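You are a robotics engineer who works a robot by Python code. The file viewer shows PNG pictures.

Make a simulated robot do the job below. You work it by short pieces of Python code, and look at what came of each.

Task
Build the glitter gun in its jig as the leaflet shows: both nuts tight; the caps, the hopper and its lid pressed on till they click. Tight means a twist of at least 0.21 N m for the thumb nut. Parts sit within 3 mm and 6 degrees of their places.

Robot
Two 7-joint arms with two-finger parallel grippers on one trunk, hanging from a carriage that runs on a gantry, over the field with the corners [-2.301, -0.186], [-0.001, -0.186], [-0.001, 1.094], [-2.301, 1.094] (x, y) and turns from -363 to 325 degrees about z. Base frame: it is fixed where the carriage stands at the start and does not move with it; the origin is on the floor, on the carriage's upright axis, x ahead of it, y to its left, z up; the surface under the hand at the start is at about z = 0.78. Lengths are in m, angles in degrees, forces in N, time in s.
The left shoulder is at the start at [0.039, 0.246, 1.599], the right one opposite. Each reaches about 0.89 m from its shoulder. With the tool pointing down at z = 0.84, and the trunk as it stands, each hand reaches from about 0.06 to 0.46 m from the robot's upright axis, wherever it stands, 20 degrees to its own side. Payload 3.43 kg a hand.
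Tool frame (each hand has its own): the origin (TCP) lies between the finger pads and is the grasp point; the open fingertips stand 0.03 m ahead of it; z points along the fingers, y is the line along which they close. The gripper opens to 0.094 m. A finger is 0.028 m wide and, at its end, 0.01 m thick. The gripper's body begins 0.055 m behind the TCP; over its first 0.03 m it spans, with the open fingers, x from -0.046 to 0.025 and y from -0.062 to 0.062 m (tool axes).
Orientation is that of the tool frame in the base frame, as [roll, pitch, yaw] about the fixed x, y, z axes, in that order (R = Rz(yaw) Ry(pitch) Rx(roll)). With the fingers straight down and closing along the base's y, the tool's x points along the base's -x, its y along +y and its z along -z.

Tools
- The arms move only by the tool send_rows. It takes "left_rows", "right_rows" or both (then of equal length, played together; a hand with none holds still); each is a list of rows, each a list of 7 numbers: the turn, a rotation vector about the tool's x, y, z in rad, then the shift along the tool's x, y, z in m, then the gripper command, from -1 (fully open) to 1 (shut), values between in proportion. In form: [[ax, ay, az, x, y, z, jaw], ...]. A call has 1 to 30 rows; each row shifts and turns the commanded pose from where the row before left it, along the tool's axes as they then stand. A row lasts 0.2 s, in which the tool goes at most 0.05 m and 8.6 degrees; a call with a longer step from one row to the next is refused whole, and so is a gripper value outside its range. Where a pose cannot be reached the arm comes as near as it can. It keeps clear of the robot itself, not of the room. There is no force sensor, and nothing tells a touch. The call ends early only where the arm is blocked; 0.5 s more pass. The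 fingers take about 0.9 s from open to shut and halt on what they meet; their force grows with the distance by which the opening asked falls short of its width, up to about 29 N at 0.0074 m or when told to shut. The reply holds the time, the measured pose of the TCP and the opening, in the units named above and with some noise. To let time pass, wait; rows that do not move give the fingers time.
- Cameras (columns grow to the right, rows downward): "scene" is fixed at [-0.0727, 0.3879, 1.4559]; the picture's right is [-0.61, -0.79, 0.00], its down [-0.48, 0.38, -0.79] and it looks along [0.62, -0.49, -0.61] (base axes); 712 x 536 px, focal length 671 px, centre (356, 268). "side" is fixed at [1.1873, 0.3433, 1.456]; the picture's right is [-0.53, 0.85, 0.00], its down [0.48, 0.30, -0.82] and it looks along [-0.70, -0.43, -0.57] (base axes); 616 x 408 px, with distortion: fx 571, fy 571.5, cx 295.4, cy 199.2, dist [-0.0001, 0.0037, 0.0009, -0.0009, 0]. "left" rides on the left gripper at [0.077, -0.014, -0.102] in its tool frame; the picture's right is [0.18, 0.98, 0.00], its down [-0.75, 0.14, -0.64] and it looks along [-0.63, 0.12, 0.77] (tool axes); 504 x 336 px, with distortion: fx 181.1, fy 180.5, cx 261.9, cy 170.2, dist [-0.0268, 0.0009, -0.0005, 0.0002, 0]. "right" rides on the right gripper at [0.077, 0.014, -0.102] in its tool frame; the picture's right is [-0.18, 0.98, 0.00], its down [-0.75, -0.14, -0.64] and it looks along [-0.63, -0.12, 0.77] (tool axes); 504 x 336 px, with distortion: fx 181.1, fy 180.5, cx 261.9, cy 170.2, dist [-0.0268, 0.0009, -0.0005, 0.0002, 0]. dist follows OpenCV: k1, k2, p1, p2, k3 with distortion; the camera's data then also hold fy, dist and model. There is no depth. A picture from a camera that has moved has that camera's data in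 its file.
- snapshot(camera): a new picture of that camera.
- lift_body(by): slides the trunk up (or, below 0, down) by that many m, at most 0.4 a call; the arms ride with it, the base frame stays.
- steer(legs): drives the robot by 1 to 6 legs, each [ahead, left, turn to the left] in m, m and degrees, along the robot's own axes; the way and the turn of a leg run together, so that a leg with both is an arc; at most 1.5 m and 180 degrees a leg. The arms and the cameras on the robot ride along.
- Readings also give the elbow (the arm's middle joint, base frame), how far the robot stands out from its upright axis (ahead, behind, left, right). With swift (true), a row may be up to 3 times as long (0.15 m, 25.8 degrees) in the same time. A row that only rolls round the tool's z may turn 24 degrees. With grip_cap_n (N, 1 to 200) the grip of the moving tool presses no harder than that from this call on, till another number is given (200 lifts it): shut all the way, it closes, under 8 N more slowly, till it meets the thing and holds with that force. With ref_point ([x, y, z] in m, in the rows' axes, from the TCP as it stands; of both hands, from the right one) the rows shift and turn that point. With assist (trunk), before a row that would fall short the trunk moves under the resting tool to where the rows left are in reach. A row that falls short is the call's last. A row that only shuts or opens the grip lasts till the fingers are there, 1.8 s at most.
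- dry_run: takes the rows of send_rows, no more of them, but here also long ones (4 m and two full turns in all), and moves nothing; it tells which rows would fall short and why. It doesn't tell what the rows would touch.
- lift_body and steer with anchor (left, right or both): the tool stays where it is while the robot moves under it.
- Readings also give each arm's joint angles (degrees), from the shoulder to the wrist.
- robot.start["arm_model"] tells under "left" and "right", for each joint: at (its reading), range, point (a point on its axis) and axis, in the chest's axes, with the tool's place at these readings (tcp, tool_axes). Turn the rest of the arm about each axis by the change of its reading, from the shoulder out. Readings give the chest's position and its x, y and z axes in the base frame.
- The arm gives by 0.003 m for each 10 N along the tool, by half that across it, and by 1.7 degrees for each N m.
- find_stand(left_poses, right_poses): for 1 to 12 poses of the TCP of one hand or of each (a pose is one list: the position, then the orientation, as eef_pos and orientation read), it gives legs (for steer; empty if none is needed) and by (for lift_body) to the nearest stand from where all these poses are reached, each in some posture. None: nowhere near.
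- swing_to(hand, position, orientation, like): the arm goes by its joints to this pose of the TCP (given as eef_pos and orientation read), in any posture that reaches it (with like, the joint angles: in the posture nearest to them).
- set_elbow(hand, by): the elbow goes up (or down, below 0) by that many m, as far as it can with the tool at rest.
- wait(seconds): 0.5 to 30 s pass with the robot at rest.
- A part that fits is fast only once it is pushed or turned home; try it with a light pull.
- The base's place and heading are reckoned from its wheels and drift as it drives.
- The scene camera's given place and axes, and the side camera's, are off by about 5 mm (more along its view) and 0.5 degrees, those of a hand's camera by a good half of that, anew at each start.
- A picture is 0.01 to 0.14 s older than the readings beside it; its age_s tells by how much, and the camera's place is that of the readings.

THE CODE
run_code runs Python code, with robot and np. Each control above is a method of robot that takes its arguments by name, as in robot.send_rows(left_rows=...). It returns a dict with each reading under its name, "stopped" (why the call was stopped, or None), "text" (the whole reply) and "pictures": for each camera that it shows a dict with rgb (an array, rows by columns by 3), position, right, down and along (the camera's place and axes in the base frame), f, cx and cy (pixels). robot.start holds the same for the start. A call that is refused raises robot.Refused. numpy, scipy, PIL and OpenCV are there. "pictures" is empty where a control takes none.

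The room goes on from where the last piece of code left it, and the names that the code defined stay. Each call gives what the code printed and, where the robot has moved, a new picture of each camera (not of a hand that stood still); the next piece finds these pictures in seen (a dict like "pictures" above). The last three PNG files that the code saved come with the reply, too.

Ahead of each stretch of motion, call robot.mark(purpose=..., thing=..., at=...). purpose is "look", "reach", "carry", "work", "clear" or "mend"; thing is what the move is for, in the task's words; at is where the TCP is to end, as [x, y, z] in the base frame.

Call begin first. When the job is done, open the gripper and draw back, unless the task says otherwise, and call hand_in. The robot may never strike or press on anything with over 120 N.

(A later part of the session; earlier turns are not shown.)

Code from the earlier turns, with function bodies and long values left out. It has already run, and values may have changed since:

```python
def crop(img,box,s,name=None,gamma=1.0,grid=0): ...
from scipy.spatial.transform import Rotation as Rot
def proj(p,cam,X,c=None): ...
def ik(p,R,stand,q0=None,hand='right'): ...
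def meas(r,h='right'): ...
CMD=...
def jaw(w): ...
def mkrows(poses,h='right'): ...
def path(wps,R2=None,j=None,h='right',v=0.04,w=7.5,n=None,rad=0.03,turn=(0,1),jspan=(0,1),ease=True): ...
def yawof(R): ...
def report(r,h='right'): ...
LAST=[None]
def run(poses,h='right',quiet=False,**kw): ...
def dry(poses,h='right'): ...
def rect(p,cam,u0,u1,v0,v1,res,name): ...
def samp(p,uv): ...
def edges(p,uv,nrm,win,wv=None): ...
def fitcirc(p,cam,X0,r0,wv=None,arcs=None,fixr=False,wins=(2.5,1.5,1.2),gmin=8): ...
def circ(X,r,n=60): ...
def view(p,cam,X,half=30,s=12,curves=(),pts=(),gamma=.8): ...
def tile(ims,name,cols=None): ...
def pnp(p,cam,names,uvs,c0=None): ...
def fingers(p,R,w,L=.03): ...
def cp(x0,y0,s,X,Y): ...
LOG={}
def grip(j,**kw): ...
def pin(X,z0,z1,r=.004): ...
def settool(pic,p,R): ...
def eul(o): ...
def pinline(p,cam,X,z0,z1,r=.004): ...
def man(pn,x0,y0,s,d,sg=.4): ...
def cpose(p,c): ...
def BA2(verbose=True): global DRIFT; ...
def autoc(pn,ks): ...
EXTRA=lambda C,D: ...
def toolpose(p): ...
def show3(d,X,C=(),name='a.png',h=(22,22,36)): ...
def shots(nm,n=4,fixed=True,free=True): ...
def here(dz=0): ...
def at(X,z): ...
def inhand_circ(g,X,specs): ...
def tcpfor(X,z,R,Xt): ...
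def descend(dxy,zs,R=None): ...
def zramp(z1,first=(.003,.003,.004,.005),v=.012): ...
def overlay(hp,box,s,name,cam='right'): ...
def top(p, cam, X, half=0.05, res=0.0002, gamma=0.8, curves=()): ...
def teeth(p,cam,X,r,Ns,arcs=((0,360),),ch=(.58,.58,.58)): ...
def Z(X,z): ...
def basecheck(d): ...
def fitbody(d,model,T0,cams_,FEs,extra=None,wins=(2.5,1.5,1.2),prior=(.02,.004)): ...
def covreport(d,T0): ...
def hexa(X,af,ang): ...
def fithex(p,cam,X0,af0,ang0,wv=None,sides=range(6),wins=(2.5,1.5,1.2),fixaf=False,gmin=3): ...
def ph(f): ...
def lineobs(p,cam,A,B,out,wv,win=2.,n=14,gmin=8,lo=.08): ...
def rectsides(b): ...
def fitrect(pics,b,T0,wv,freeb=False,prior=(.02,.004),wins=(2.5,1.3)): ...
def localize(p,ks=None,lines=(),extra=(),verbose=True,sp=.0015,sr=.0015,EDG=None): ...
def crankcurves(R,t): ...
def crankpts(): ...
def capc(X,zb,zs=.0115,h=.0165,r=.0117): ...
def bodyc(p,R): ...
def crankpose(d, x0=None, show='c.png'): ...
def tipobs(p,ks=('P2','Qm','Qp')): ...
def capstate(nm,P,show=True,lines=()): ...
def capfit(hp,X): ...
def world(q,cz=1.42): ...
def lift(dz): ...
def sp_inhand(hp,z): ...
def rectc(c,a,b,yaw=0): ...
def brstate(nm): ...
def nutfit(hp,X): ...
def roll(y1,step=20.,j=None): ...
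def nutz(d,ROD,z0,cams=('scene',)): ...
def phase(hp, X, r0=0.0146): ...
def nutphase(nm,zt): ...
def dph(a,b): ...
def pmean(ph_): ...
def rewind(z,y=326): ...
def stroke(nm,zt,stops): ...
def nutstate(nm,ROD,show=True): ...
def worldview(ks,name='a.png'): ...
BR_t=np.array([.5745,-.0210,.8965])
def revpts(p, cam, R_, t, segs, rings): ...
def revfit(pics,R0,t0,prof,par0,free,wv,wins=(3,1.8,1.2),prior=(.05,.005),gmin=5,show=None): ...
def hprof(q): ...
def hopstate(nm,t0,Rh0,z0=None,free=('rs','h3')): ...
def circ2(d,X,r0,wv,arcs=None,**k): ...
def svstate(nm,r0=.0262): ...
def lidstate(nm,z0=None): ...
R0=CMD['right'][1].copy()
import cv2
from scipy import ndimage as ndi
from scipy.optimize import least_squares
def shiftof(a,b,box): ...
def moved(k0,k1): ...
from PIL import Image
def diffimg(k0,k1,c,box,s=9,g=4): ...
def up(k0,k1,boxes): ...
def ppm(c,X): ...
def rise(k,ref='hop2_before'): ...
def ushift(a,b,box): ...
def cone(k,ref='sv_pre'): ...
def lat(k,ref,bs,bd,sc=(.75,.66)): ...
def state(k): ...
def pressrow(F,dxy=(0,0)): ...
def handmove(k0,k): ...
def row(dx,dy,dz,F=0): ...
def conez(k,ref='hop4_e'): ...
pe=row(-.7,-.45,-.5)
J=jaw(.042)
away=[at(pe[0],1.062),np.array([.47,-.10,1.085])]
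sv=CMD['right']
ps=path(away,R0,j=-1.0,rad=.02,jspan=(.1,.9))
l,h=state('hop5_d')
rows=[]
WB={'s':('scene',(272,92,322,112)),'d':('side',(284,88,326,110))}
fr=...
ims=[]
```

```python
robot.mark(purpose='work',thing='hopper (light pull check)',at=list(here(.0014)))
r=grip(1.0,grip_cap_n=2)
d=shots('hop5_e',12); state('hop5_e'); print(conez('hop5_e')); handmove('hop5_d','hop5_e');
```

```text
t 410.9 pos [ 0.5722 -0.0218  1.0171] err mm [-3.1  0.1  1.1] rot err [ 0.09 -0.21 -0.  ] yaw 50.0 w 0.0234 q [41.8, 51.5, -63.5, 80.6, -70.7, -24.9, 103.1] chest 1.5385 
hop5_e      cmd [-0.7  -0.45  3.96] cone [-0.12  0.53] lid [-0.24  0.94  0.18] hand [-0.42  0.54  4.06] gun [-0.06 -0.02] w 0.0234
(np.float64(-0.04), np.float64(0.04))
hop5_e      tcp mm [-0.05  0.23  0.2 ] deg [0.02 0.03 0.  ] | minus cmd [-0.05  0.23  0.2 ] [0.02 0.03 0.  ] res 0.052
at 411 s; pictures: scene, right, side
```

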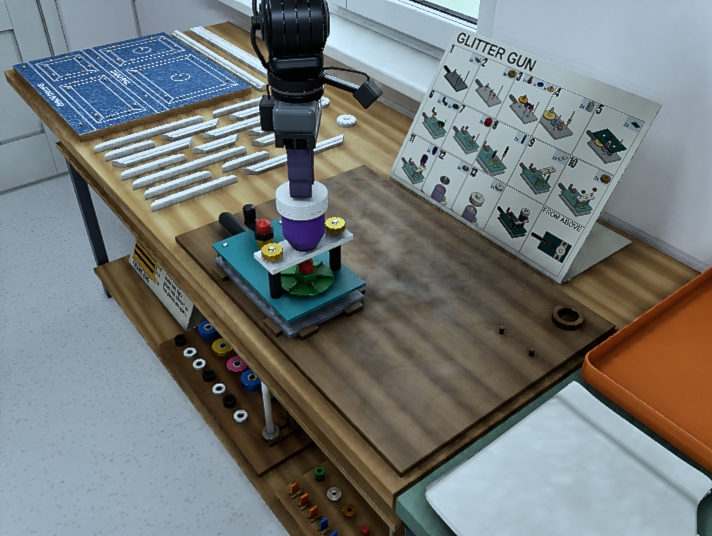

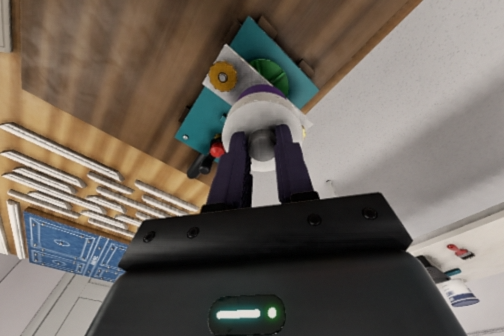

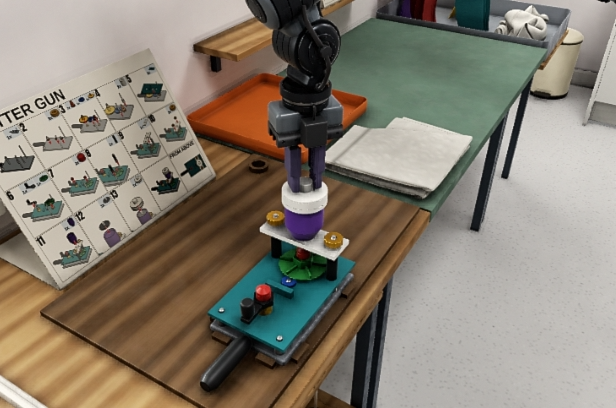

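```python
r=run([row(-.45,-.9,4.0),row(-.45,-.9,4.6)])
r=robot.wait(seconds=1.0); LAST[0]=r
d=shots('hop5_f',12); state('hop5_f'); print(conez('hop5_f')); handmove('hop5_e','hop5_f');
```

```text
t 411.4 pos [ 0.5726 -0.0223  1.0168] err mm [-2.9  0.1  0.2] rot err [0.21 0.09 0.1 ] yaw 50.1 w 0.0234 q [41.8, 51.6, -63.5, 80.6, -70.6, -24.8, 103.0] chest 1.5385 
hop5_f      cmd [-0.45 -0.9   4.6 ] cone [0.23 0.06] lid [0.4  0.2  0.05] hand [ 0.29 -0.11  3.99] gun [-0.05 -0.  ] w 0.0233
(np.float64(0.05), np.float64(-0.08))
hop5_f      tcp mm [ 0.6  -0.52 -0.09] deg [ 0.01  0.   -0.  ] | minus cmd [ 0.35 -0.07 -0.73] [ 0.01  0.   -0.  ] res 0.054
at 412 s; pictures: scene, side
```

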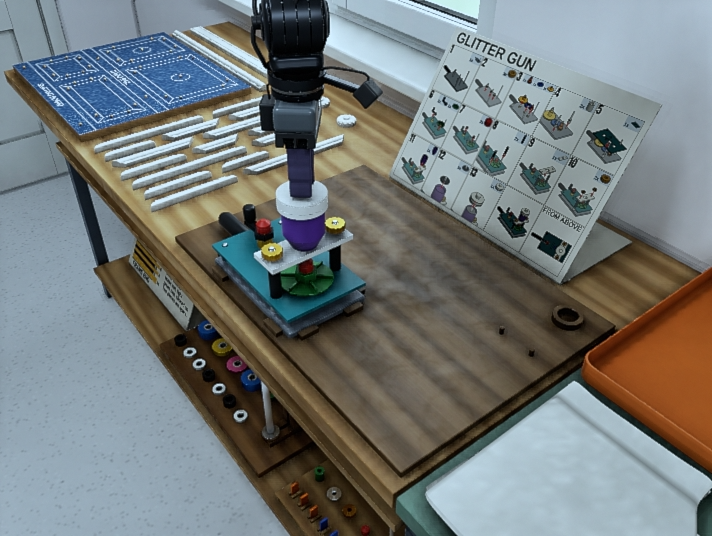

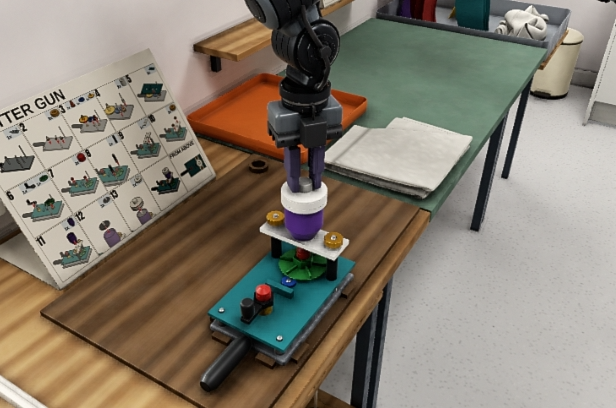

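```python
r=run([row(-.6,-.8,4.8),row(-.6,-.8,5.0)])
r=robot.wait(seconds=1.0); LAST[0]=r
d=shots('hop5_g',12); state('hop5_g'); print(conez('hop5_g')); handmove('hop5_e','hop5_g');
```

```text
t 413.1 pos [ 0.5737 -0.0228  1.0176] err mm [-1.7 -0.5  0.6] rot err [0.14 0.01 0.1 ] yaw 50.1 w 0.0236 q [41.8, 51.7, -63.5, 80.7, -70.8, -24.9, 103.1] chest 1.5385 
hop5_g      cmd [-0.6 -0.8  5. ] cone [ 0.2  -0.06] lid [ 0.49 -0.    1.24] hand [ 0.2  -0.02  5.  ] gun [-0.08 -0.  ] w 0.0233
(np.float64(0.6), np.float64(0.35))
hop5_g      tcp mm [ 0.53 -0.59  1.04] deg [-0.02 -0.03  0.  ] | minus cmd [ 0.43 -0.24 -0.  ] [-0.02 -0.03  0.  ] res 0.052
at 414 s; pictures: scene, side
```

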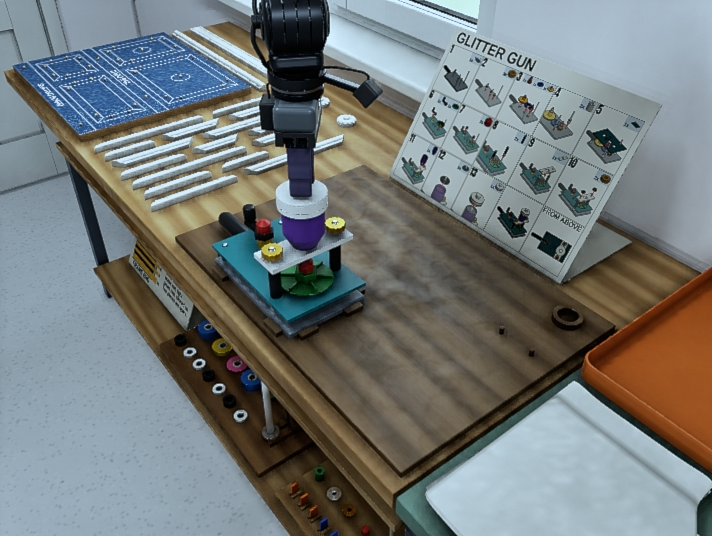

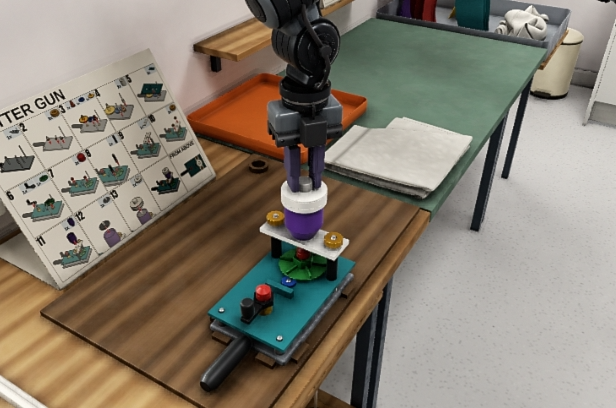

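```python
def ring(k,X0,r,angs,wv,win=2.0):
    hp=LOG[k]['right']; tp,tR=toolpose(LOG['hop3_a']['right']); ref=LOG['hop3_a']['right']
    P=np.array([X0+[r*np.cos(a),r*np.sin(a),0] for a in np.radians(angs)]); uv=proj(ref,'right',P); c=proj(ref,'right',X0)[0]
    nn=uv-c; nn/=np.linalg.norm(nn,axis=1)[:,None]
    im=hp['rgbf'].astype(float)@np.array([.3,.59,.11]); s=np.linspace(-3,3,61); out=[]
    for q,n in zip(uv,nn):
        pr=ndi.map_coordinates(im,[q[1]+s*n[1],q[0]+s*n[0]],order=3); g=np.abs(np.gradient(pr)); i=np.argmax(g[8:-8])+8
        w=g[i-8:i+9]**2; out.append((w*s[i-8:i+9]).sum()/w.sum())
    return np.array(out),nn
tp,tR=toolpose(LOG['hop3_a']['right']); yaw=np.degrees(np.arctan2(tR[1,0],tR[0,0]))
A=yaw+np.linspace(-48,48,33)
Xh=np.array([.5743,-.0213,.9666-.047+.0015]); Xl=np.array([.5743,-.0213,.9602+.0015])
base=None
for k in ['lid_a','lid_b0','lid_c','lid_e','lid_pull','hop2_clear','hop2_a','hop2_b','hop2_before','hop2_pull','hop3_clear','hop3_a','hop3_b','hop3_pull','hop4_a','hop4_b','hop4_c','hop4_d','hop4_e','hop4_pull','hop4_pull2','hop5_a','hop5_b','hop5_c','hop5_d','hop5_e','hop5_f','hop5_g']:
    eh,nh=ring(k,Xh,.030,A,None); el,nl=ring(k,Xl,.0346,A,None)
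    if base is None: base=(ring('hop3_a',Xh,.030,A,None)[0],ring('hop3_a',Xl,.0346,A,None)[0])
    f=lambda e,n: least_squares(lambda x:n@x-e,[0,0],loss='soft_l1',f_scale=.08).x
    a=f(eh-base[0],nh); b=f(el-base[1],nl)
    print('%-12s hopper px'%k,a.round(2),'lid px',b.round(2))
tile([crop(LOG[k]['right']['rgbf'],(226,78,298,126),6,None,.8,10) for k in ['lid_b0','lid_e','hop2_a','hop3_a','hop3_b','hop4_a','hop4_pull','hop5_c']],'a.png',cols=4)
```

```text
lid_a        hopper px [-0.67 -0.45] lid px [-0.02  0.02]
lid_b0       hopper px [-0.42 -0.22] lid px [-0.01  0.02]
lid_c        hopper px [ 0.01 -0.27] lid px [-0.02 -0.06]
lid_e        hopper px [-0.06 -0.16] lid px [-0.02 -0.05]
lid_pull     hopper px [ 0.18 -0.07] lid px [0.02 0.  ]
hop2_clear   hopper px [ 0.53 -0.17] lid px [ 0.07 -0.03]
hop2_a       hopper px [-0.06  0.18] lid px [0.   0.02]
hop2_b       hopper px [-0.08  0.06] lid px [ 0.01 -0.  ]
hop2_before  hopper px [-0.09  0.03] lid px [-0.01 -0.  ]
hop2_pull    hopper px [0.01 0.1 ] lid px [0.04 0.02]
hop3_clear   hopper px [-0.37  0.36] lid px [ 0.01 -0.02]
hop3_a       hopper px [0. 0.] lid px [0. 0.]
hop3_b       hopper px [ 0.24 -0.24] lid px [ 0.04 -0.04]
hop3_pull    hopper px [ 0.43 -0.3 ] lid px [ 0.04 -0.03]
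hop4_a       hopper px [ 0.42 -0.19] lid px [ 0.07 -0.01]
hop4_b       hopper px [ 0.38 -0.3 ] lid px [ 0.08 -0.05]
hop4_c       hopper px [ 0.19 -0.19] lid px [ 0.04 -0.02]
hop4_d       hopper px [ 0.11 -0.16] lid px [ 0.01 -0.03]
hop4_e       hopper px [-0.03 -0.01] lid px [0.02 0.  ]
hop4_pull    hopper px [-0.08  0.03] lid px [0.02 0.  ]
hop4_pull2   hopper px [ 0.06 -0.02] lid px [ 0.04 -0.  ]
hop5_a       hopper px [ 0.03 -0.05] lid px [ 0.02 -0.01]
hop5_b       hopper px [-0.07  0.06] lid px [ 0.02 -0.  ]
hop5_c       hopper px [-0.06 -0.  ] lid px [-0.01 -0.02]
hop5_d       hopper px [-0.2  -0.53] lid px [-0.14 -0.79]
hop5_e       hopper px [-0.37 -0.63] lid px [-0. -1.]
hop5_f       hopper px [ 0.05 -0.84] lid px [ 0.15 -1.05]
hop5_g       hopper px [ 0.09 -0.88] lid px [ 0.06 -0.95]
at 414 s; pictures: a.png
```

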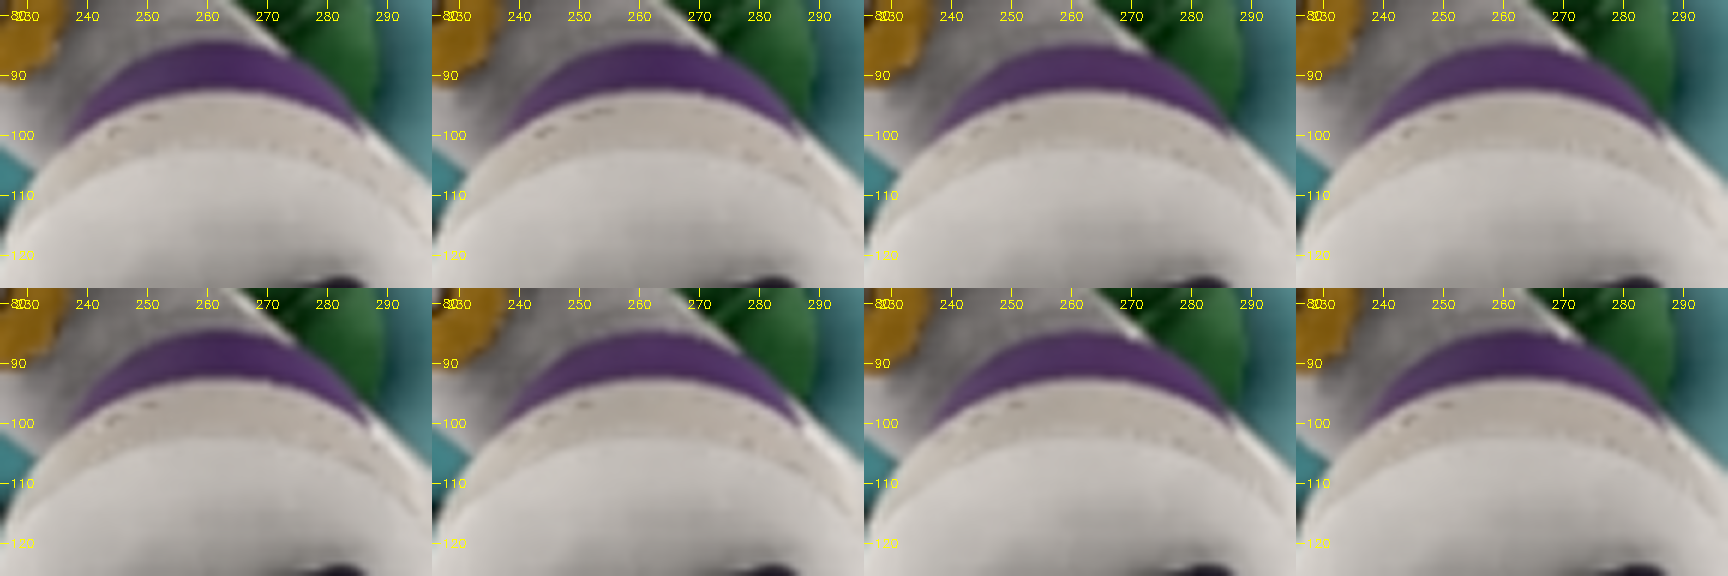

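```python
def ring2(k,X0,r,angs):
    ref=LOG['hop3_a']['right']; P=np.array([X0+[r*np.cos(a),r*np.sin(a),0] for a in np.radians(angs)]); uv=proj(ref,'right',P); c=proj(ref,'right',X0)[0]
    nn=uv-c; nn/=np.linalg.norm(nn,axis=1)[:,None]; f=LOG[k]['right']['rgbf'].astype(float)
    im=f@np.array([.3,.59,.11]); s=np.linspace(-2.6,2.6,53); out=[]
    for q,n in zip(uv,nn):
        pr=ndi.map_coordinates(im,[q[1]+s*n[1],q[0]+s*n[0]],order=3); a,b=pr[:6].mean(),pr[-6:].mean()
        out.append(2.6-((pr-a)/(b-a)).mean()*5.2 if abs(b-a)>15 else np.nan)
    return np.array(out),uv
A=yaw+np.linspace(-54,22,39)*-1 if False else yaw+np.linspace(-55,55,45)
e0,uv=ring2('hop3_a',Xh,.030,A); l0,_=ring2('hop3_a',Xl,.0346,A)
print('u',' '*14,uv[:,0].reshape(9,5).mean(1).round(0))
for k in ['lid_e','hop2_a','hop2_b','hop2_before','hop2_pull','hop3_b','hop3_pull','hop4_a','hop4_b','hop4_c','hop4_d','hop4_e','hop4_pull','hop4_pull2','hop5_b','hop5_c']:
    e=ring2(k,Xh,.030,A)[0]-e0; l=ring2(k,Xl,.0346,A)[0]-l0
    print('%-12s'%k,'H',np.nanmean(e.reshape(9,5),1).round(2),'L',np.nanmean(l.reshape(3,15),1).round(2))
```

```text
u                [281. 276. 270. 264. 257. 251. 245. 241. 238.]
code191:14: RuntimeWarning: Mean of empty slice
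  print('%-12s'%k,'H',np.nanmean(e.reshape(9,5),1).round(2),'L',np.nanmean(l.reshape(3,15),1).round(2))
lid_e        H [  nan -0.14  1.59  0.41  0.08  0.05  0.21  0.16  0.59] L [0.01 0.13 0.12]
hop2_a       H [  nan -0.38 -1.33 -0.32  0.16  0.08 -0.13 -0.02  0.16] L [-0.22  0.02 -0.02]
hop2_b       H [  nan -0.32 -0.35  0.3   0.1  -0.16  0.05 -0.01  0.68] L [-0.07  0.1   0.04]
hop2_before  H [  nan -0.17 -0.41 -0.05  0.16 -0.15  0.06  0.22  0.31] L [-0.04  0.05  0.04]
hop2_pull    H [  nan -0.09 -0.83  0.09  0.12  0.12  0.02  0.2   0.18] L [-0.08  0.04 -0.07]
hop3_b       H [  nan  0.67  3.61  0.56  0.08 -0.03  0.09  0.14  0.01] L [0.24 0.1  0.  ]
hop3_pull    H [  nan  1.72  3.02  0.18  0.03  0.01 -0.02 -0.08 -0.1 ] L [ 0.46  0.07 -0.09]
hop4_a       H [  nan  1.99 -0.28  0.2  -0.07  0.04 -0.08  0.15 -0.07] L [ 0.52  0.01 -0.11]
hop4_b       H [  nan  1.48  0.51  0.39  0.09 -0.01  0.1  -0.11 -0.18] L [ 0.54  0.09 -0.09]
hop4_c       H [  nan  0.62  3.23  0.37  0.03 -0.03  0.03  0.06  0.56] L [0.39 0.07 0.03]
hop4_d       H [ nan 0.74 2.91 0.35 0.03 0.02 0.11 0.07 0.46] L [0.41 0.14 0.04]
hop4_e       H [  nan  0.15  0.37  0.04  0.13 -0.02  0.08  0.19  0.2 ] L [-0.04  0.06  0.01]
hop4_pull    H [  nan -0.14 -0.15  0.04  0.19 -0.05  0.09  0.44  0.22] L [-0.07  0.05  0.  ]
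hop4_pull2   H [  nan  0.12  0.33 -0.54 -0.   -0.09 -0.09 -0.11 -0.14] L [ 0.03 -0.01 -0.05]
hop5_b       H [  nan -0.45 -0.89  0.09  0.16 -0.08  0.01  0.    0.24] L [-0.07  0.11  0.01]
hop5_c       H [  nan -0.27 -0.4  -0.28  0.2   0.    0.08  0.08  0.35] L [-0.09  0.11  0.04]
at 414 s; pictures: none, as the robot has not moved
```

```python
am=robot.start['arm_model']['right']
print(am if not isinstance(am,dict) else {k:(v if k!='joints' else [(j['at'],j['range']) for j in v]) for k,v in am.items()})
def Rside(az,pit,up=False):
    a,p=np.radians([az,pit]); z=np.array([np.cos(a)*np.cos(p),np.sin(a)*np.cos(p),-np.sin(p)]); x=np.array([np.cos(a)*np.sin(p),np.sin(a)*np.sin(p),np.cos(p)])
    x=x if up else -x
    return np.c_[x,np.cross(z,x),z]
def eul(R): return list(Rot.from_matrix(R).as_euler('xyz',degrees=True))
HC0=np.array([.5743,-.0213,.9385])
for az in [0,15,-15]:
  for pit in [10,18]:
    for upc in [False,True]:
        R=Rside(az,pit,upc); T=HC0-.012*R[:,2]
        try:
            f=robot.find_stand(right_poses=[list(T)+eul(R),list(T+[0,0,.02])+eul(R),list(T-.07*R[:,2])+eul(R)])
            print(az,pit,upc,f['text'][:200].replace('\n',' | '))
        except Exception as e: print(az,pit,upc,e)
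```

```text
{'at': [-2.03, -0.46, 15.01, 100.93, 0.52, -98.86, -15.53], 'range': [[-66.0, 170.0], [-23.0, 147.0], [-147.0, 147.0], [2.0, 144.0], [-84.0, 84.0], [-115.0, 115.0], [-172.0, 172.0]], 'point': [[0.04, -0.1732, 0.0], [0.04, -0.2462, 0.0], [0.0364, -0.2454, -0.1016], [0.0582, -0.2516, -0.3397], [0.333, -0.3252, -0.327], [0.4074, -0.3459, -0.315], [0.4074, -0.3459, -0.37]], 'axis': [[0.0, -1.0, 0.0], [-0.9994, 0.0, 0.0353], [-0.0353, 0.008, -0.9993], [-0.259, -0.9659, 0.0014], [0.1483, -0.0412, -0.9881], [-0.2678, -0.9635, 0.0], [0.0, 0.0, -1.0]], 'slides': [False, False, False, False, False, False, False], 'tcp': [0.4074, -0.3459, -0.505], 'tool_axes': [[-1.0, 0.0, 0.0], [0.0, 1.0, 0.0], [0.0, 0.0, -1.0]]}
0 10 False legs: [] | by: -0.1
0 10 True legs: [] | by: -0.1
0 18 False legs: [] | by: -0.1
0 18 True legs: [] | by: -0.1
15 10 False legs: [] | by: -0.1
15 10 True legs: [] | by: -0.1
15 18 False legs: [] | by: -0.1
15 18 True legs: [] | by: -0.1
-15 10 False legs: [] | by: -0.1
-15 10 True legs: [] | by: -0.1
-15 18 False legs: [] | by: -0.1
-15 18 True legs: [] | by: -0.1
at 414 s; pictures: scene, side
```

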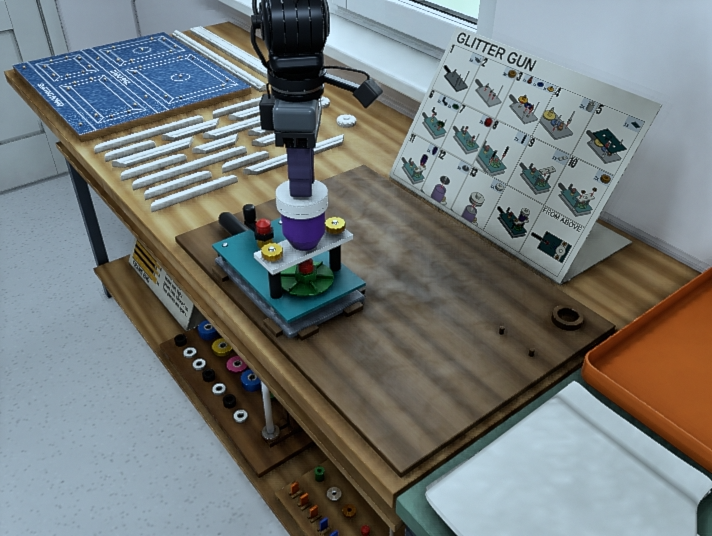

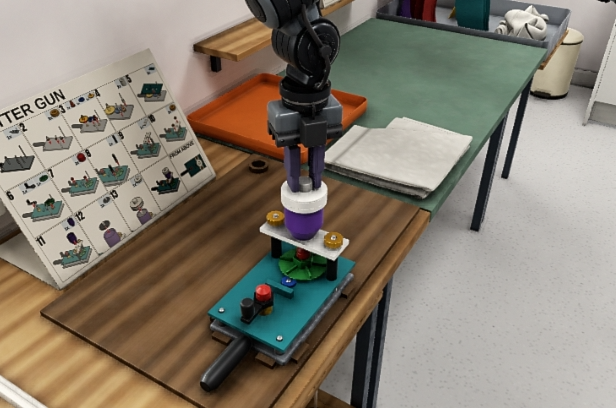

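```python
AM=robot.start['arm_model']['right']; q0=np.array(AM['at']); RG=np.array(AM['range'])
def fk(q,ch,cR):
    Rm=np.eye(3); t=np.zeros(3); pts=[]
    for i in range(7):
        a=np.array(AM['axis'][i]); p=np.array(AM['point'][i]); Q=Rot.from_rotvec(np.radians(q[i]-q0[i])*a).as_matrix()
        pts.append(ch+cR@(Rm@p+t)); t=t+Rm@(p-Q@p); Rm=Rm@Q
    return ch+cR@(Rm@np.array(AM['tcp'])+t),cR@Rm@np.array(AM['tool_axes']).T,np.array(pts)
rr=LAST[0]; ch=np.array(rr['chest position']); cR=np.array(rr['chest axes']).T; qn=np.array(rr['right_joint angles'])
print(fk(qn,ch,cR)[0],rr['right_eef_pos'])
def ik(p,R,q,ch):
    def res(x):
        a,b,_=fk(x,ch,cR); return np.r_[(a-p)*1e3,np.degrees(Rot.from_matrix(b@R.T).as_rotvec())*3,(x-q)*.01]
    s=least_squares(res,np.clip(q,RG[:,0]+2.1,RG[:,1]-2.1),bounds=(RG[:,0]+2,RG[:,1]-2)); return s.x,np.abs(s.fun[:6]).max()
DZ=.14
for upc in [False,True]:
    R=Rside(5,10,upc); T=HC0-.012*R[:,2]; Pp=T-.085*R[:,2]+[0,0,DZ]
    sv=CMD['right']; CMD['right']=[sv[0],sv[1],jaw(.045)]
    ps=path([at(sv[0],1.05),[.52,-.025,1.075],Pp],R,j=jaw(.078),rad=.025,turn=(.2,1),w=8.2); 
    print('camera up' if upc else 'camera down',len(ps)); CMD['right']=sv; dry(ps)
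    q=qn.copy()
    for i,(p_,R_,_) in enumerate(ps):
        q,e=ik(p_,R_,q,ch)
        if i%5==4 or i==len(ps)-1: print('  ',i,p_.round(3),q.round(0),round(e,1))
    for s_ in [.5,1]:
        q,e=ik(Pp+.085*s_*R[:,2],R,q,ch); print('   in',q.round(0),round(e,1),'elbow',(fk(q,ch,cR)[2][3]-[0,0,DZ]).round(2),'wrist',(fk(q,ch,cR)[2][4:6]-[0,0,DZ]).round(2).tolist())
```

```text
[ 0.5721 -0.0223  1.0163] [0.5735, -0.0228, 1.0174]
camera down 18
every row is in reach
   4 [ 0.571 -0.022  1.046] [ 42.  55. -62.  88. -73. -26. 109.] 0.0
   9 [ 0.531 -0.025  1.07 ] [ 32.  66. -77. 116. -20. -66. 109.] 0.0
   14 [ 0.493 -0.028  1.089] [  73.   38. -145.  114.    1. -106.  150.] 0.0
   17 [ 0.479 -0.03   1.095] [  70.   36. -143.  111.   -0. -113.  156.] 14.8
   in [  69.   35. -143.  105.    0. -113.  156.] 0.0 elbow [ 0.51 -0.17  1.27] wrist [[0.38, -0.07, 1.04], [0.33, -0.04, 0.98]]
   in [  71.   37. -144.  100.   -0. -106.  156.] 0.0 elbow [ 0.51 -0.17  1.28] wrist [[0.41, -0.07, 1.04], [0.38, -0.04, 0.97]]
camera up 29
right hand would fall short: row 18, 19, 20, 21, 22, 23, 24, 25, 26, 27, 28 (row 18: joint 3, 5 at its end (1 is at the shoulder); short by 0.003 m and 3.0 degrees; another posture of the arm reaches the last pose; with assist the robot looks for a place from which the rows are in reach)
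   4 [ 0.575 -0.022  1.033] [ 43.  53. -63.  82. -73. -24. 105.] 0.0
   9 [ 0.564 -0.023  1.054] [ 55.  49. -78.  86. -82. -30. 107.] 0.0
   14 [ 0.537 -0.024  1.067] [  83.   26. -132.   92.  -82.  -24.  116.] 0.0
   19 [ 0.511 -0.026  1.08 ] [  86.   14. -145.   99.  -82.  -31.  104.] 37.7
   24 [ 0.49  -0.028  1.09 ] [  83.   22. -145.  108.  -82.  -59.   76.] 75.0
   28 [ 0.479 -0.03   1.095] [  70.   36. -143.  111.   -0. -113.  -24.] 14.8
   in [  69.   35. -143.  105.    0. -113.  -24.] 0.0 elbow [ 0.51 -0.17  1.27] wrist [[0.38, -0.07, 1.04], [0.33, -0.04, 0.98]]
   in [  71.   37. -144.  100.   -0. -106.  -24.] 0.0 elbow [ 0.51 -0.17  1.28] wrist [[0.41, -0.07, 1.04], [0.38, -0.04, 0.97]]
at 414 s; pictures: scene, side
```

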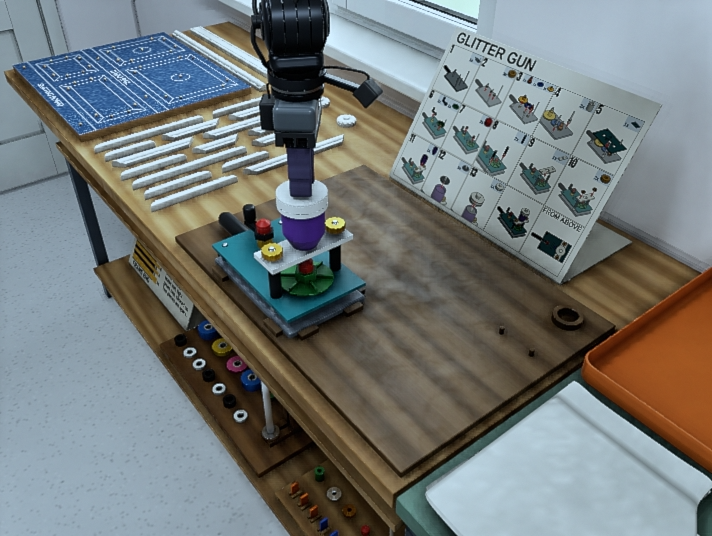

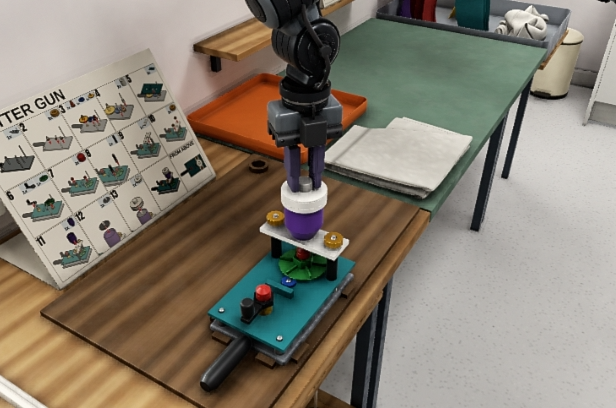

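```python
robot.mark(purpose='mend',thing='hopper',at=list(row(-.7,-.8,3.9)[0]))
r=run([row(-.7,-.8,4.6),row(-.8,-.8,3.6,3),row(-1.25,-.9,1.8,8),row(-1.65,-1.0,0,13),row(-1.65,-1.0,0,13),row(-1.2,-.9,1.8,7),row(-.8,-.8,3.3,2)],grip_cap_n=16)
d=shots('hop6_a',8); l,h=state('hop6_a')
assert l[2]<.4
RS=Rside(5,10); TS=HC0-.012*RS[:,2]; Pp=TS-.080*RS[:,2]+[0,0,DZ]
robot.mark(purpose='mend',thing='hopper (grip its body from the side)',at=list(Pp-[0,0,DZ]))
r=grip(jaw(.045))
ps=path([at(here(),1.052),[.52,-.025,1.075],Pp],RS,j=jaw(.080),rad=.025,turn=(.2,1),w=8.2); dry(ps)
r=run(ps,grip_cap_n=200); print(r['right_elbow'])
d=shots('hop6_b',8); state('hop6_b');
```

```text
t 415.7 pos [ 0.5733 -0.0226  1.0165] err mm [-1.9 -0.3  1.2] rot err [ 0.2  -0.02  0.1 ] yaw 50.1 w 0.0225 q [41.6, 51.7, -63.4, 80.7, -70.5, -24.9, 102.9] chest 1.5384 
hop6_a      cmd [-0.8 -0.8  3.3] cone [ 0.27 -0.25] lid [ 0.47 -0.07  0.05] hand [ 0.17 -0.39  3.63] gun [-0.09 -0.01] w 0.0225
t 416.7 pos [ 0.5733 -0.0227  1.0165] err mm [-1.9 -0.4  1.2] rot err [ 0.2  -0.02  0.1 ] yaw 50.1 w 0.0455 q [41.6, 51.6, -63.4, 80.6, -70.5, -24.9, 102.9] chest 1.5385 
every row is in reach
t 423.8 pos [ 0.4813 -0.0302  1.0943] err mm [-2.7 -1.  -0.2] rot err [0.02 0.2  0.2 ] yaw 5.0 w 0.079 q [-21.3, 9.3, -30.0, 103.2, 70.6, -4.1, 8.4] chest 1.5397 
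[0.1605, -0.3208, 1.2151]
hop6_b      cmd [-91.94  -7.73  82.44] cone [ 0.13 -0.27] lid [0.61 0.2  0.18] hand [  8.   -16.11 -15.43] gun [-0.09 -0.01] w 0.079
at 424 s; pictures: scene, right, side
```

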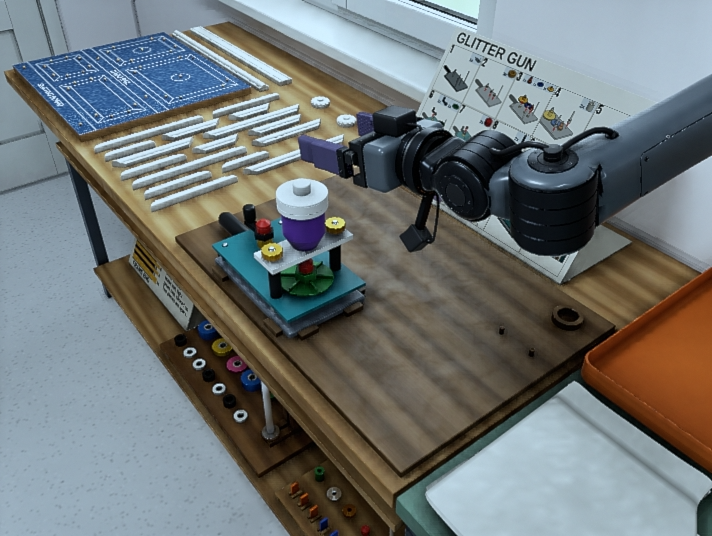

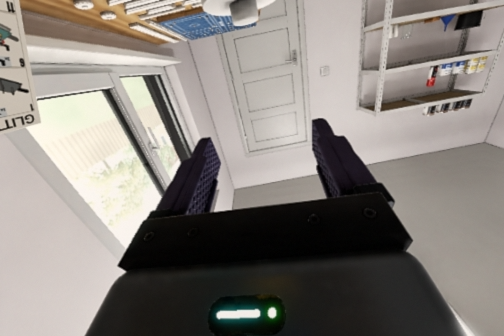

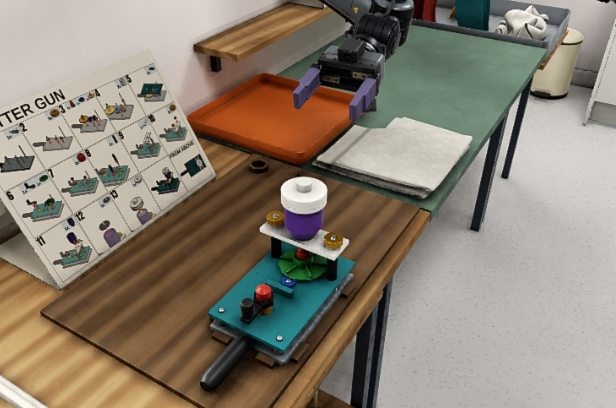

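```python
r=lift(-DZ)
d=shots('hop6_c',8)
p_,R_=meas(r)
def fingerwire(p,R,w):
    C=[]
    for s in (1,-1):
        C.append(np.array([p+R@np.array(v) for v in [(-.014,s*w/2,-.02),(-.014,s*w/2,.03),(.014,s*w/2,.03),(.014,s*w/2,-.02)]]))
        C.append(np.array([p+R@np.array(v) for v in [(-.014,s*w/2,.03),(-.014,s*(w/2+.01),.03),(.014,s*(w/2+.01),.03),(.014,s*w/2,.03)]]))
    return C
w=r['right_gripper_width']
tile([view(d[c],c,p_+[.045,0,0],64,7,fingerwire(p_,R_,w)) for c in ['scene','side']],'a.png')
Cs=[circ(Z(HC0,.9602),.0346),circ(Z(HC0,.9186),.0296),circ(BR_t,.0185),circ(Z(HC0,.981),.0346)]
tile([view(d['right'],'right',HC0,80,7,Cs)],'b.png')
```

```text
t 426.0 pos [ 0.4811 -0.0291  0.9547] err mm [-2.9  0.1  0.2] rot err [0.01 0.1  0.3 ] yaw 5.2 w 0.079 q [-21.5, 9.1, -29.9, 103.2, 70.4, -3.9, 8.3] chest 1.3982 
at 426 s; pictures: scene, right, left, side, a.png, b.png
```

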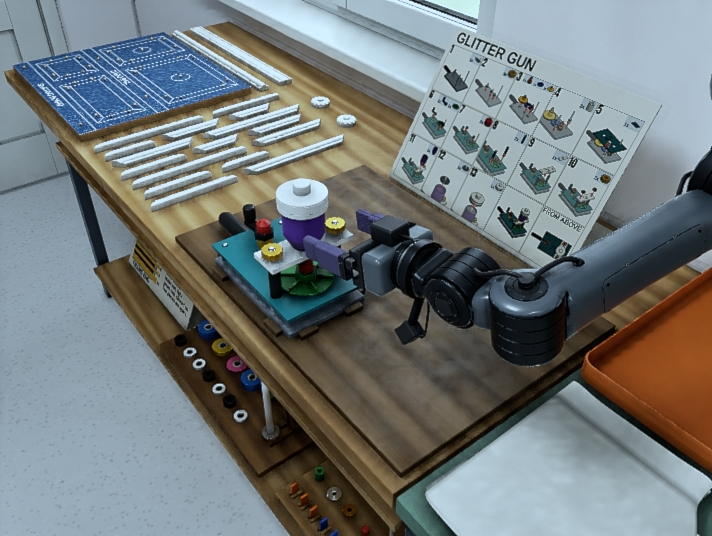

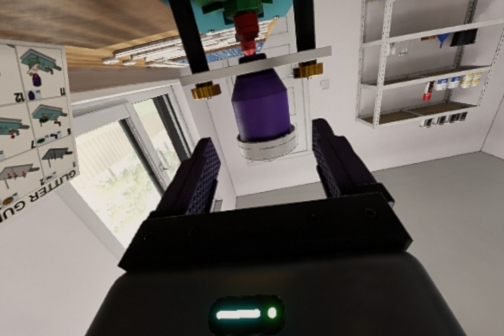

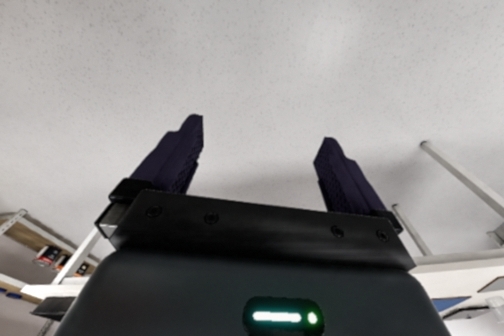

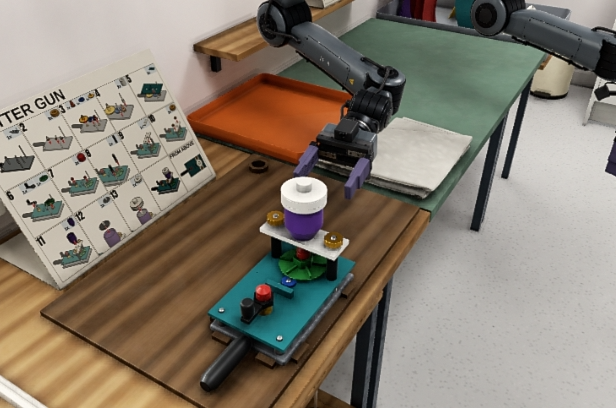

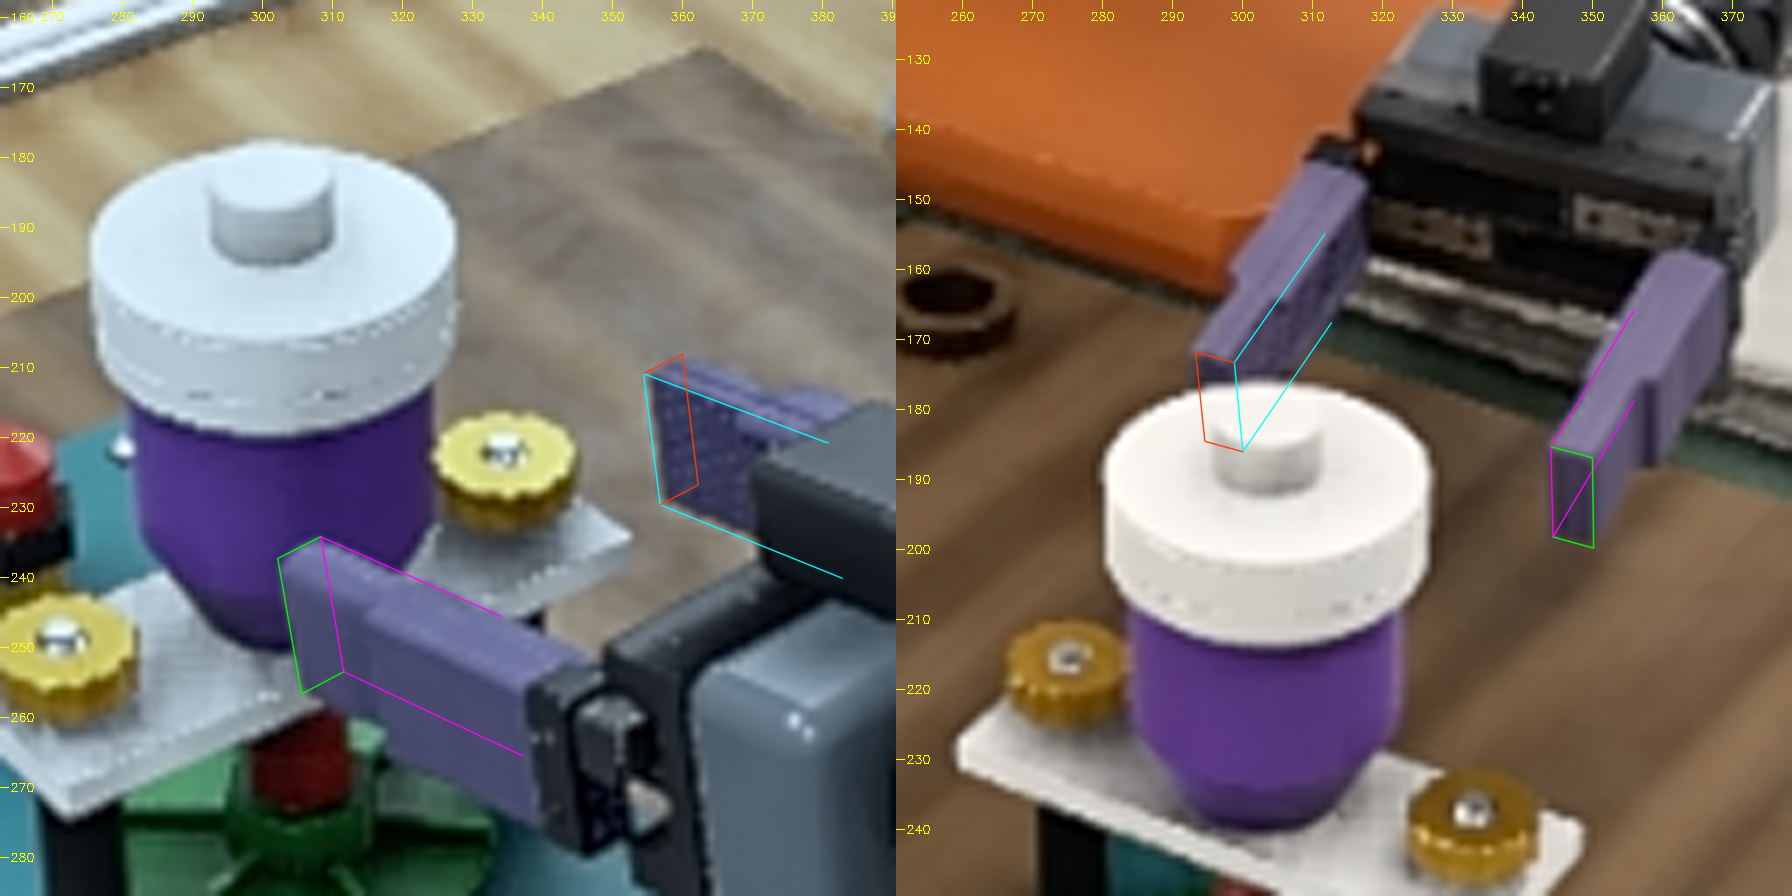

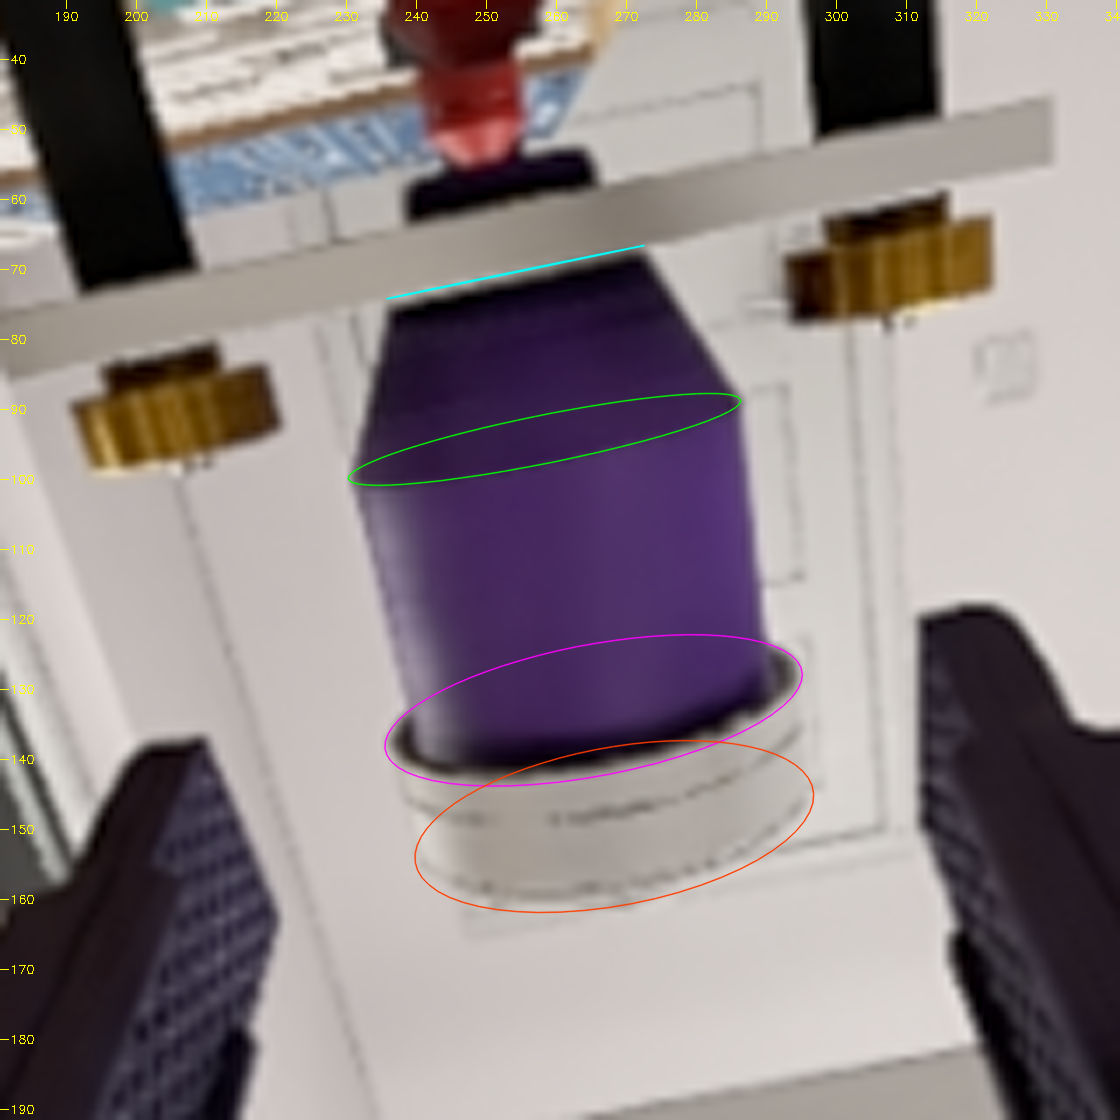

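```python
HC1=np.array([.5748,-.0211,.937]); TS=HC1-.012*RS[:,2]+[.002,0,0]
robot.mark(purpose='reach',thing='hopper',at=list(TS))
ps=path([TS],RS,j=jaw(.074),n=5); dry(ps)
r=run(ps)
d=shots('hop6_d',8); hp=d['right']; p_,R_=meas(r); settool(hp,p_,R_)
w=r['right_gripper_width']
tile([view(d[c],c,HC1,56,8,fingerwire(p_,R_,w)) for c in ['scene','side']],'a.png')
Cs=[circ(Z(HC1,.9602),.0346),circ(Z(HC1,.9186),.0296),circ(BR_t,.0185)]+fingerwire(p_,R_,w)
tile([view(hp,'right',HC1-[0,0,.015],110,5,Cs)],'b.png')
```

```text
every row is in reach
t 427.9 pos [ 0.5612 -0.0211  0.94  ] err mm [-3.8  1.   0.9] rot err [ 0.04 -0.1  -0.1 ] yaw 4.7 w 0.0783 q [-13.7, 11.5, -23.4, 94.3, 63.0, -8.7, 13.9] chest 1.3981
at 428 s; pictures: scene, right, side, a.png, b.png
```

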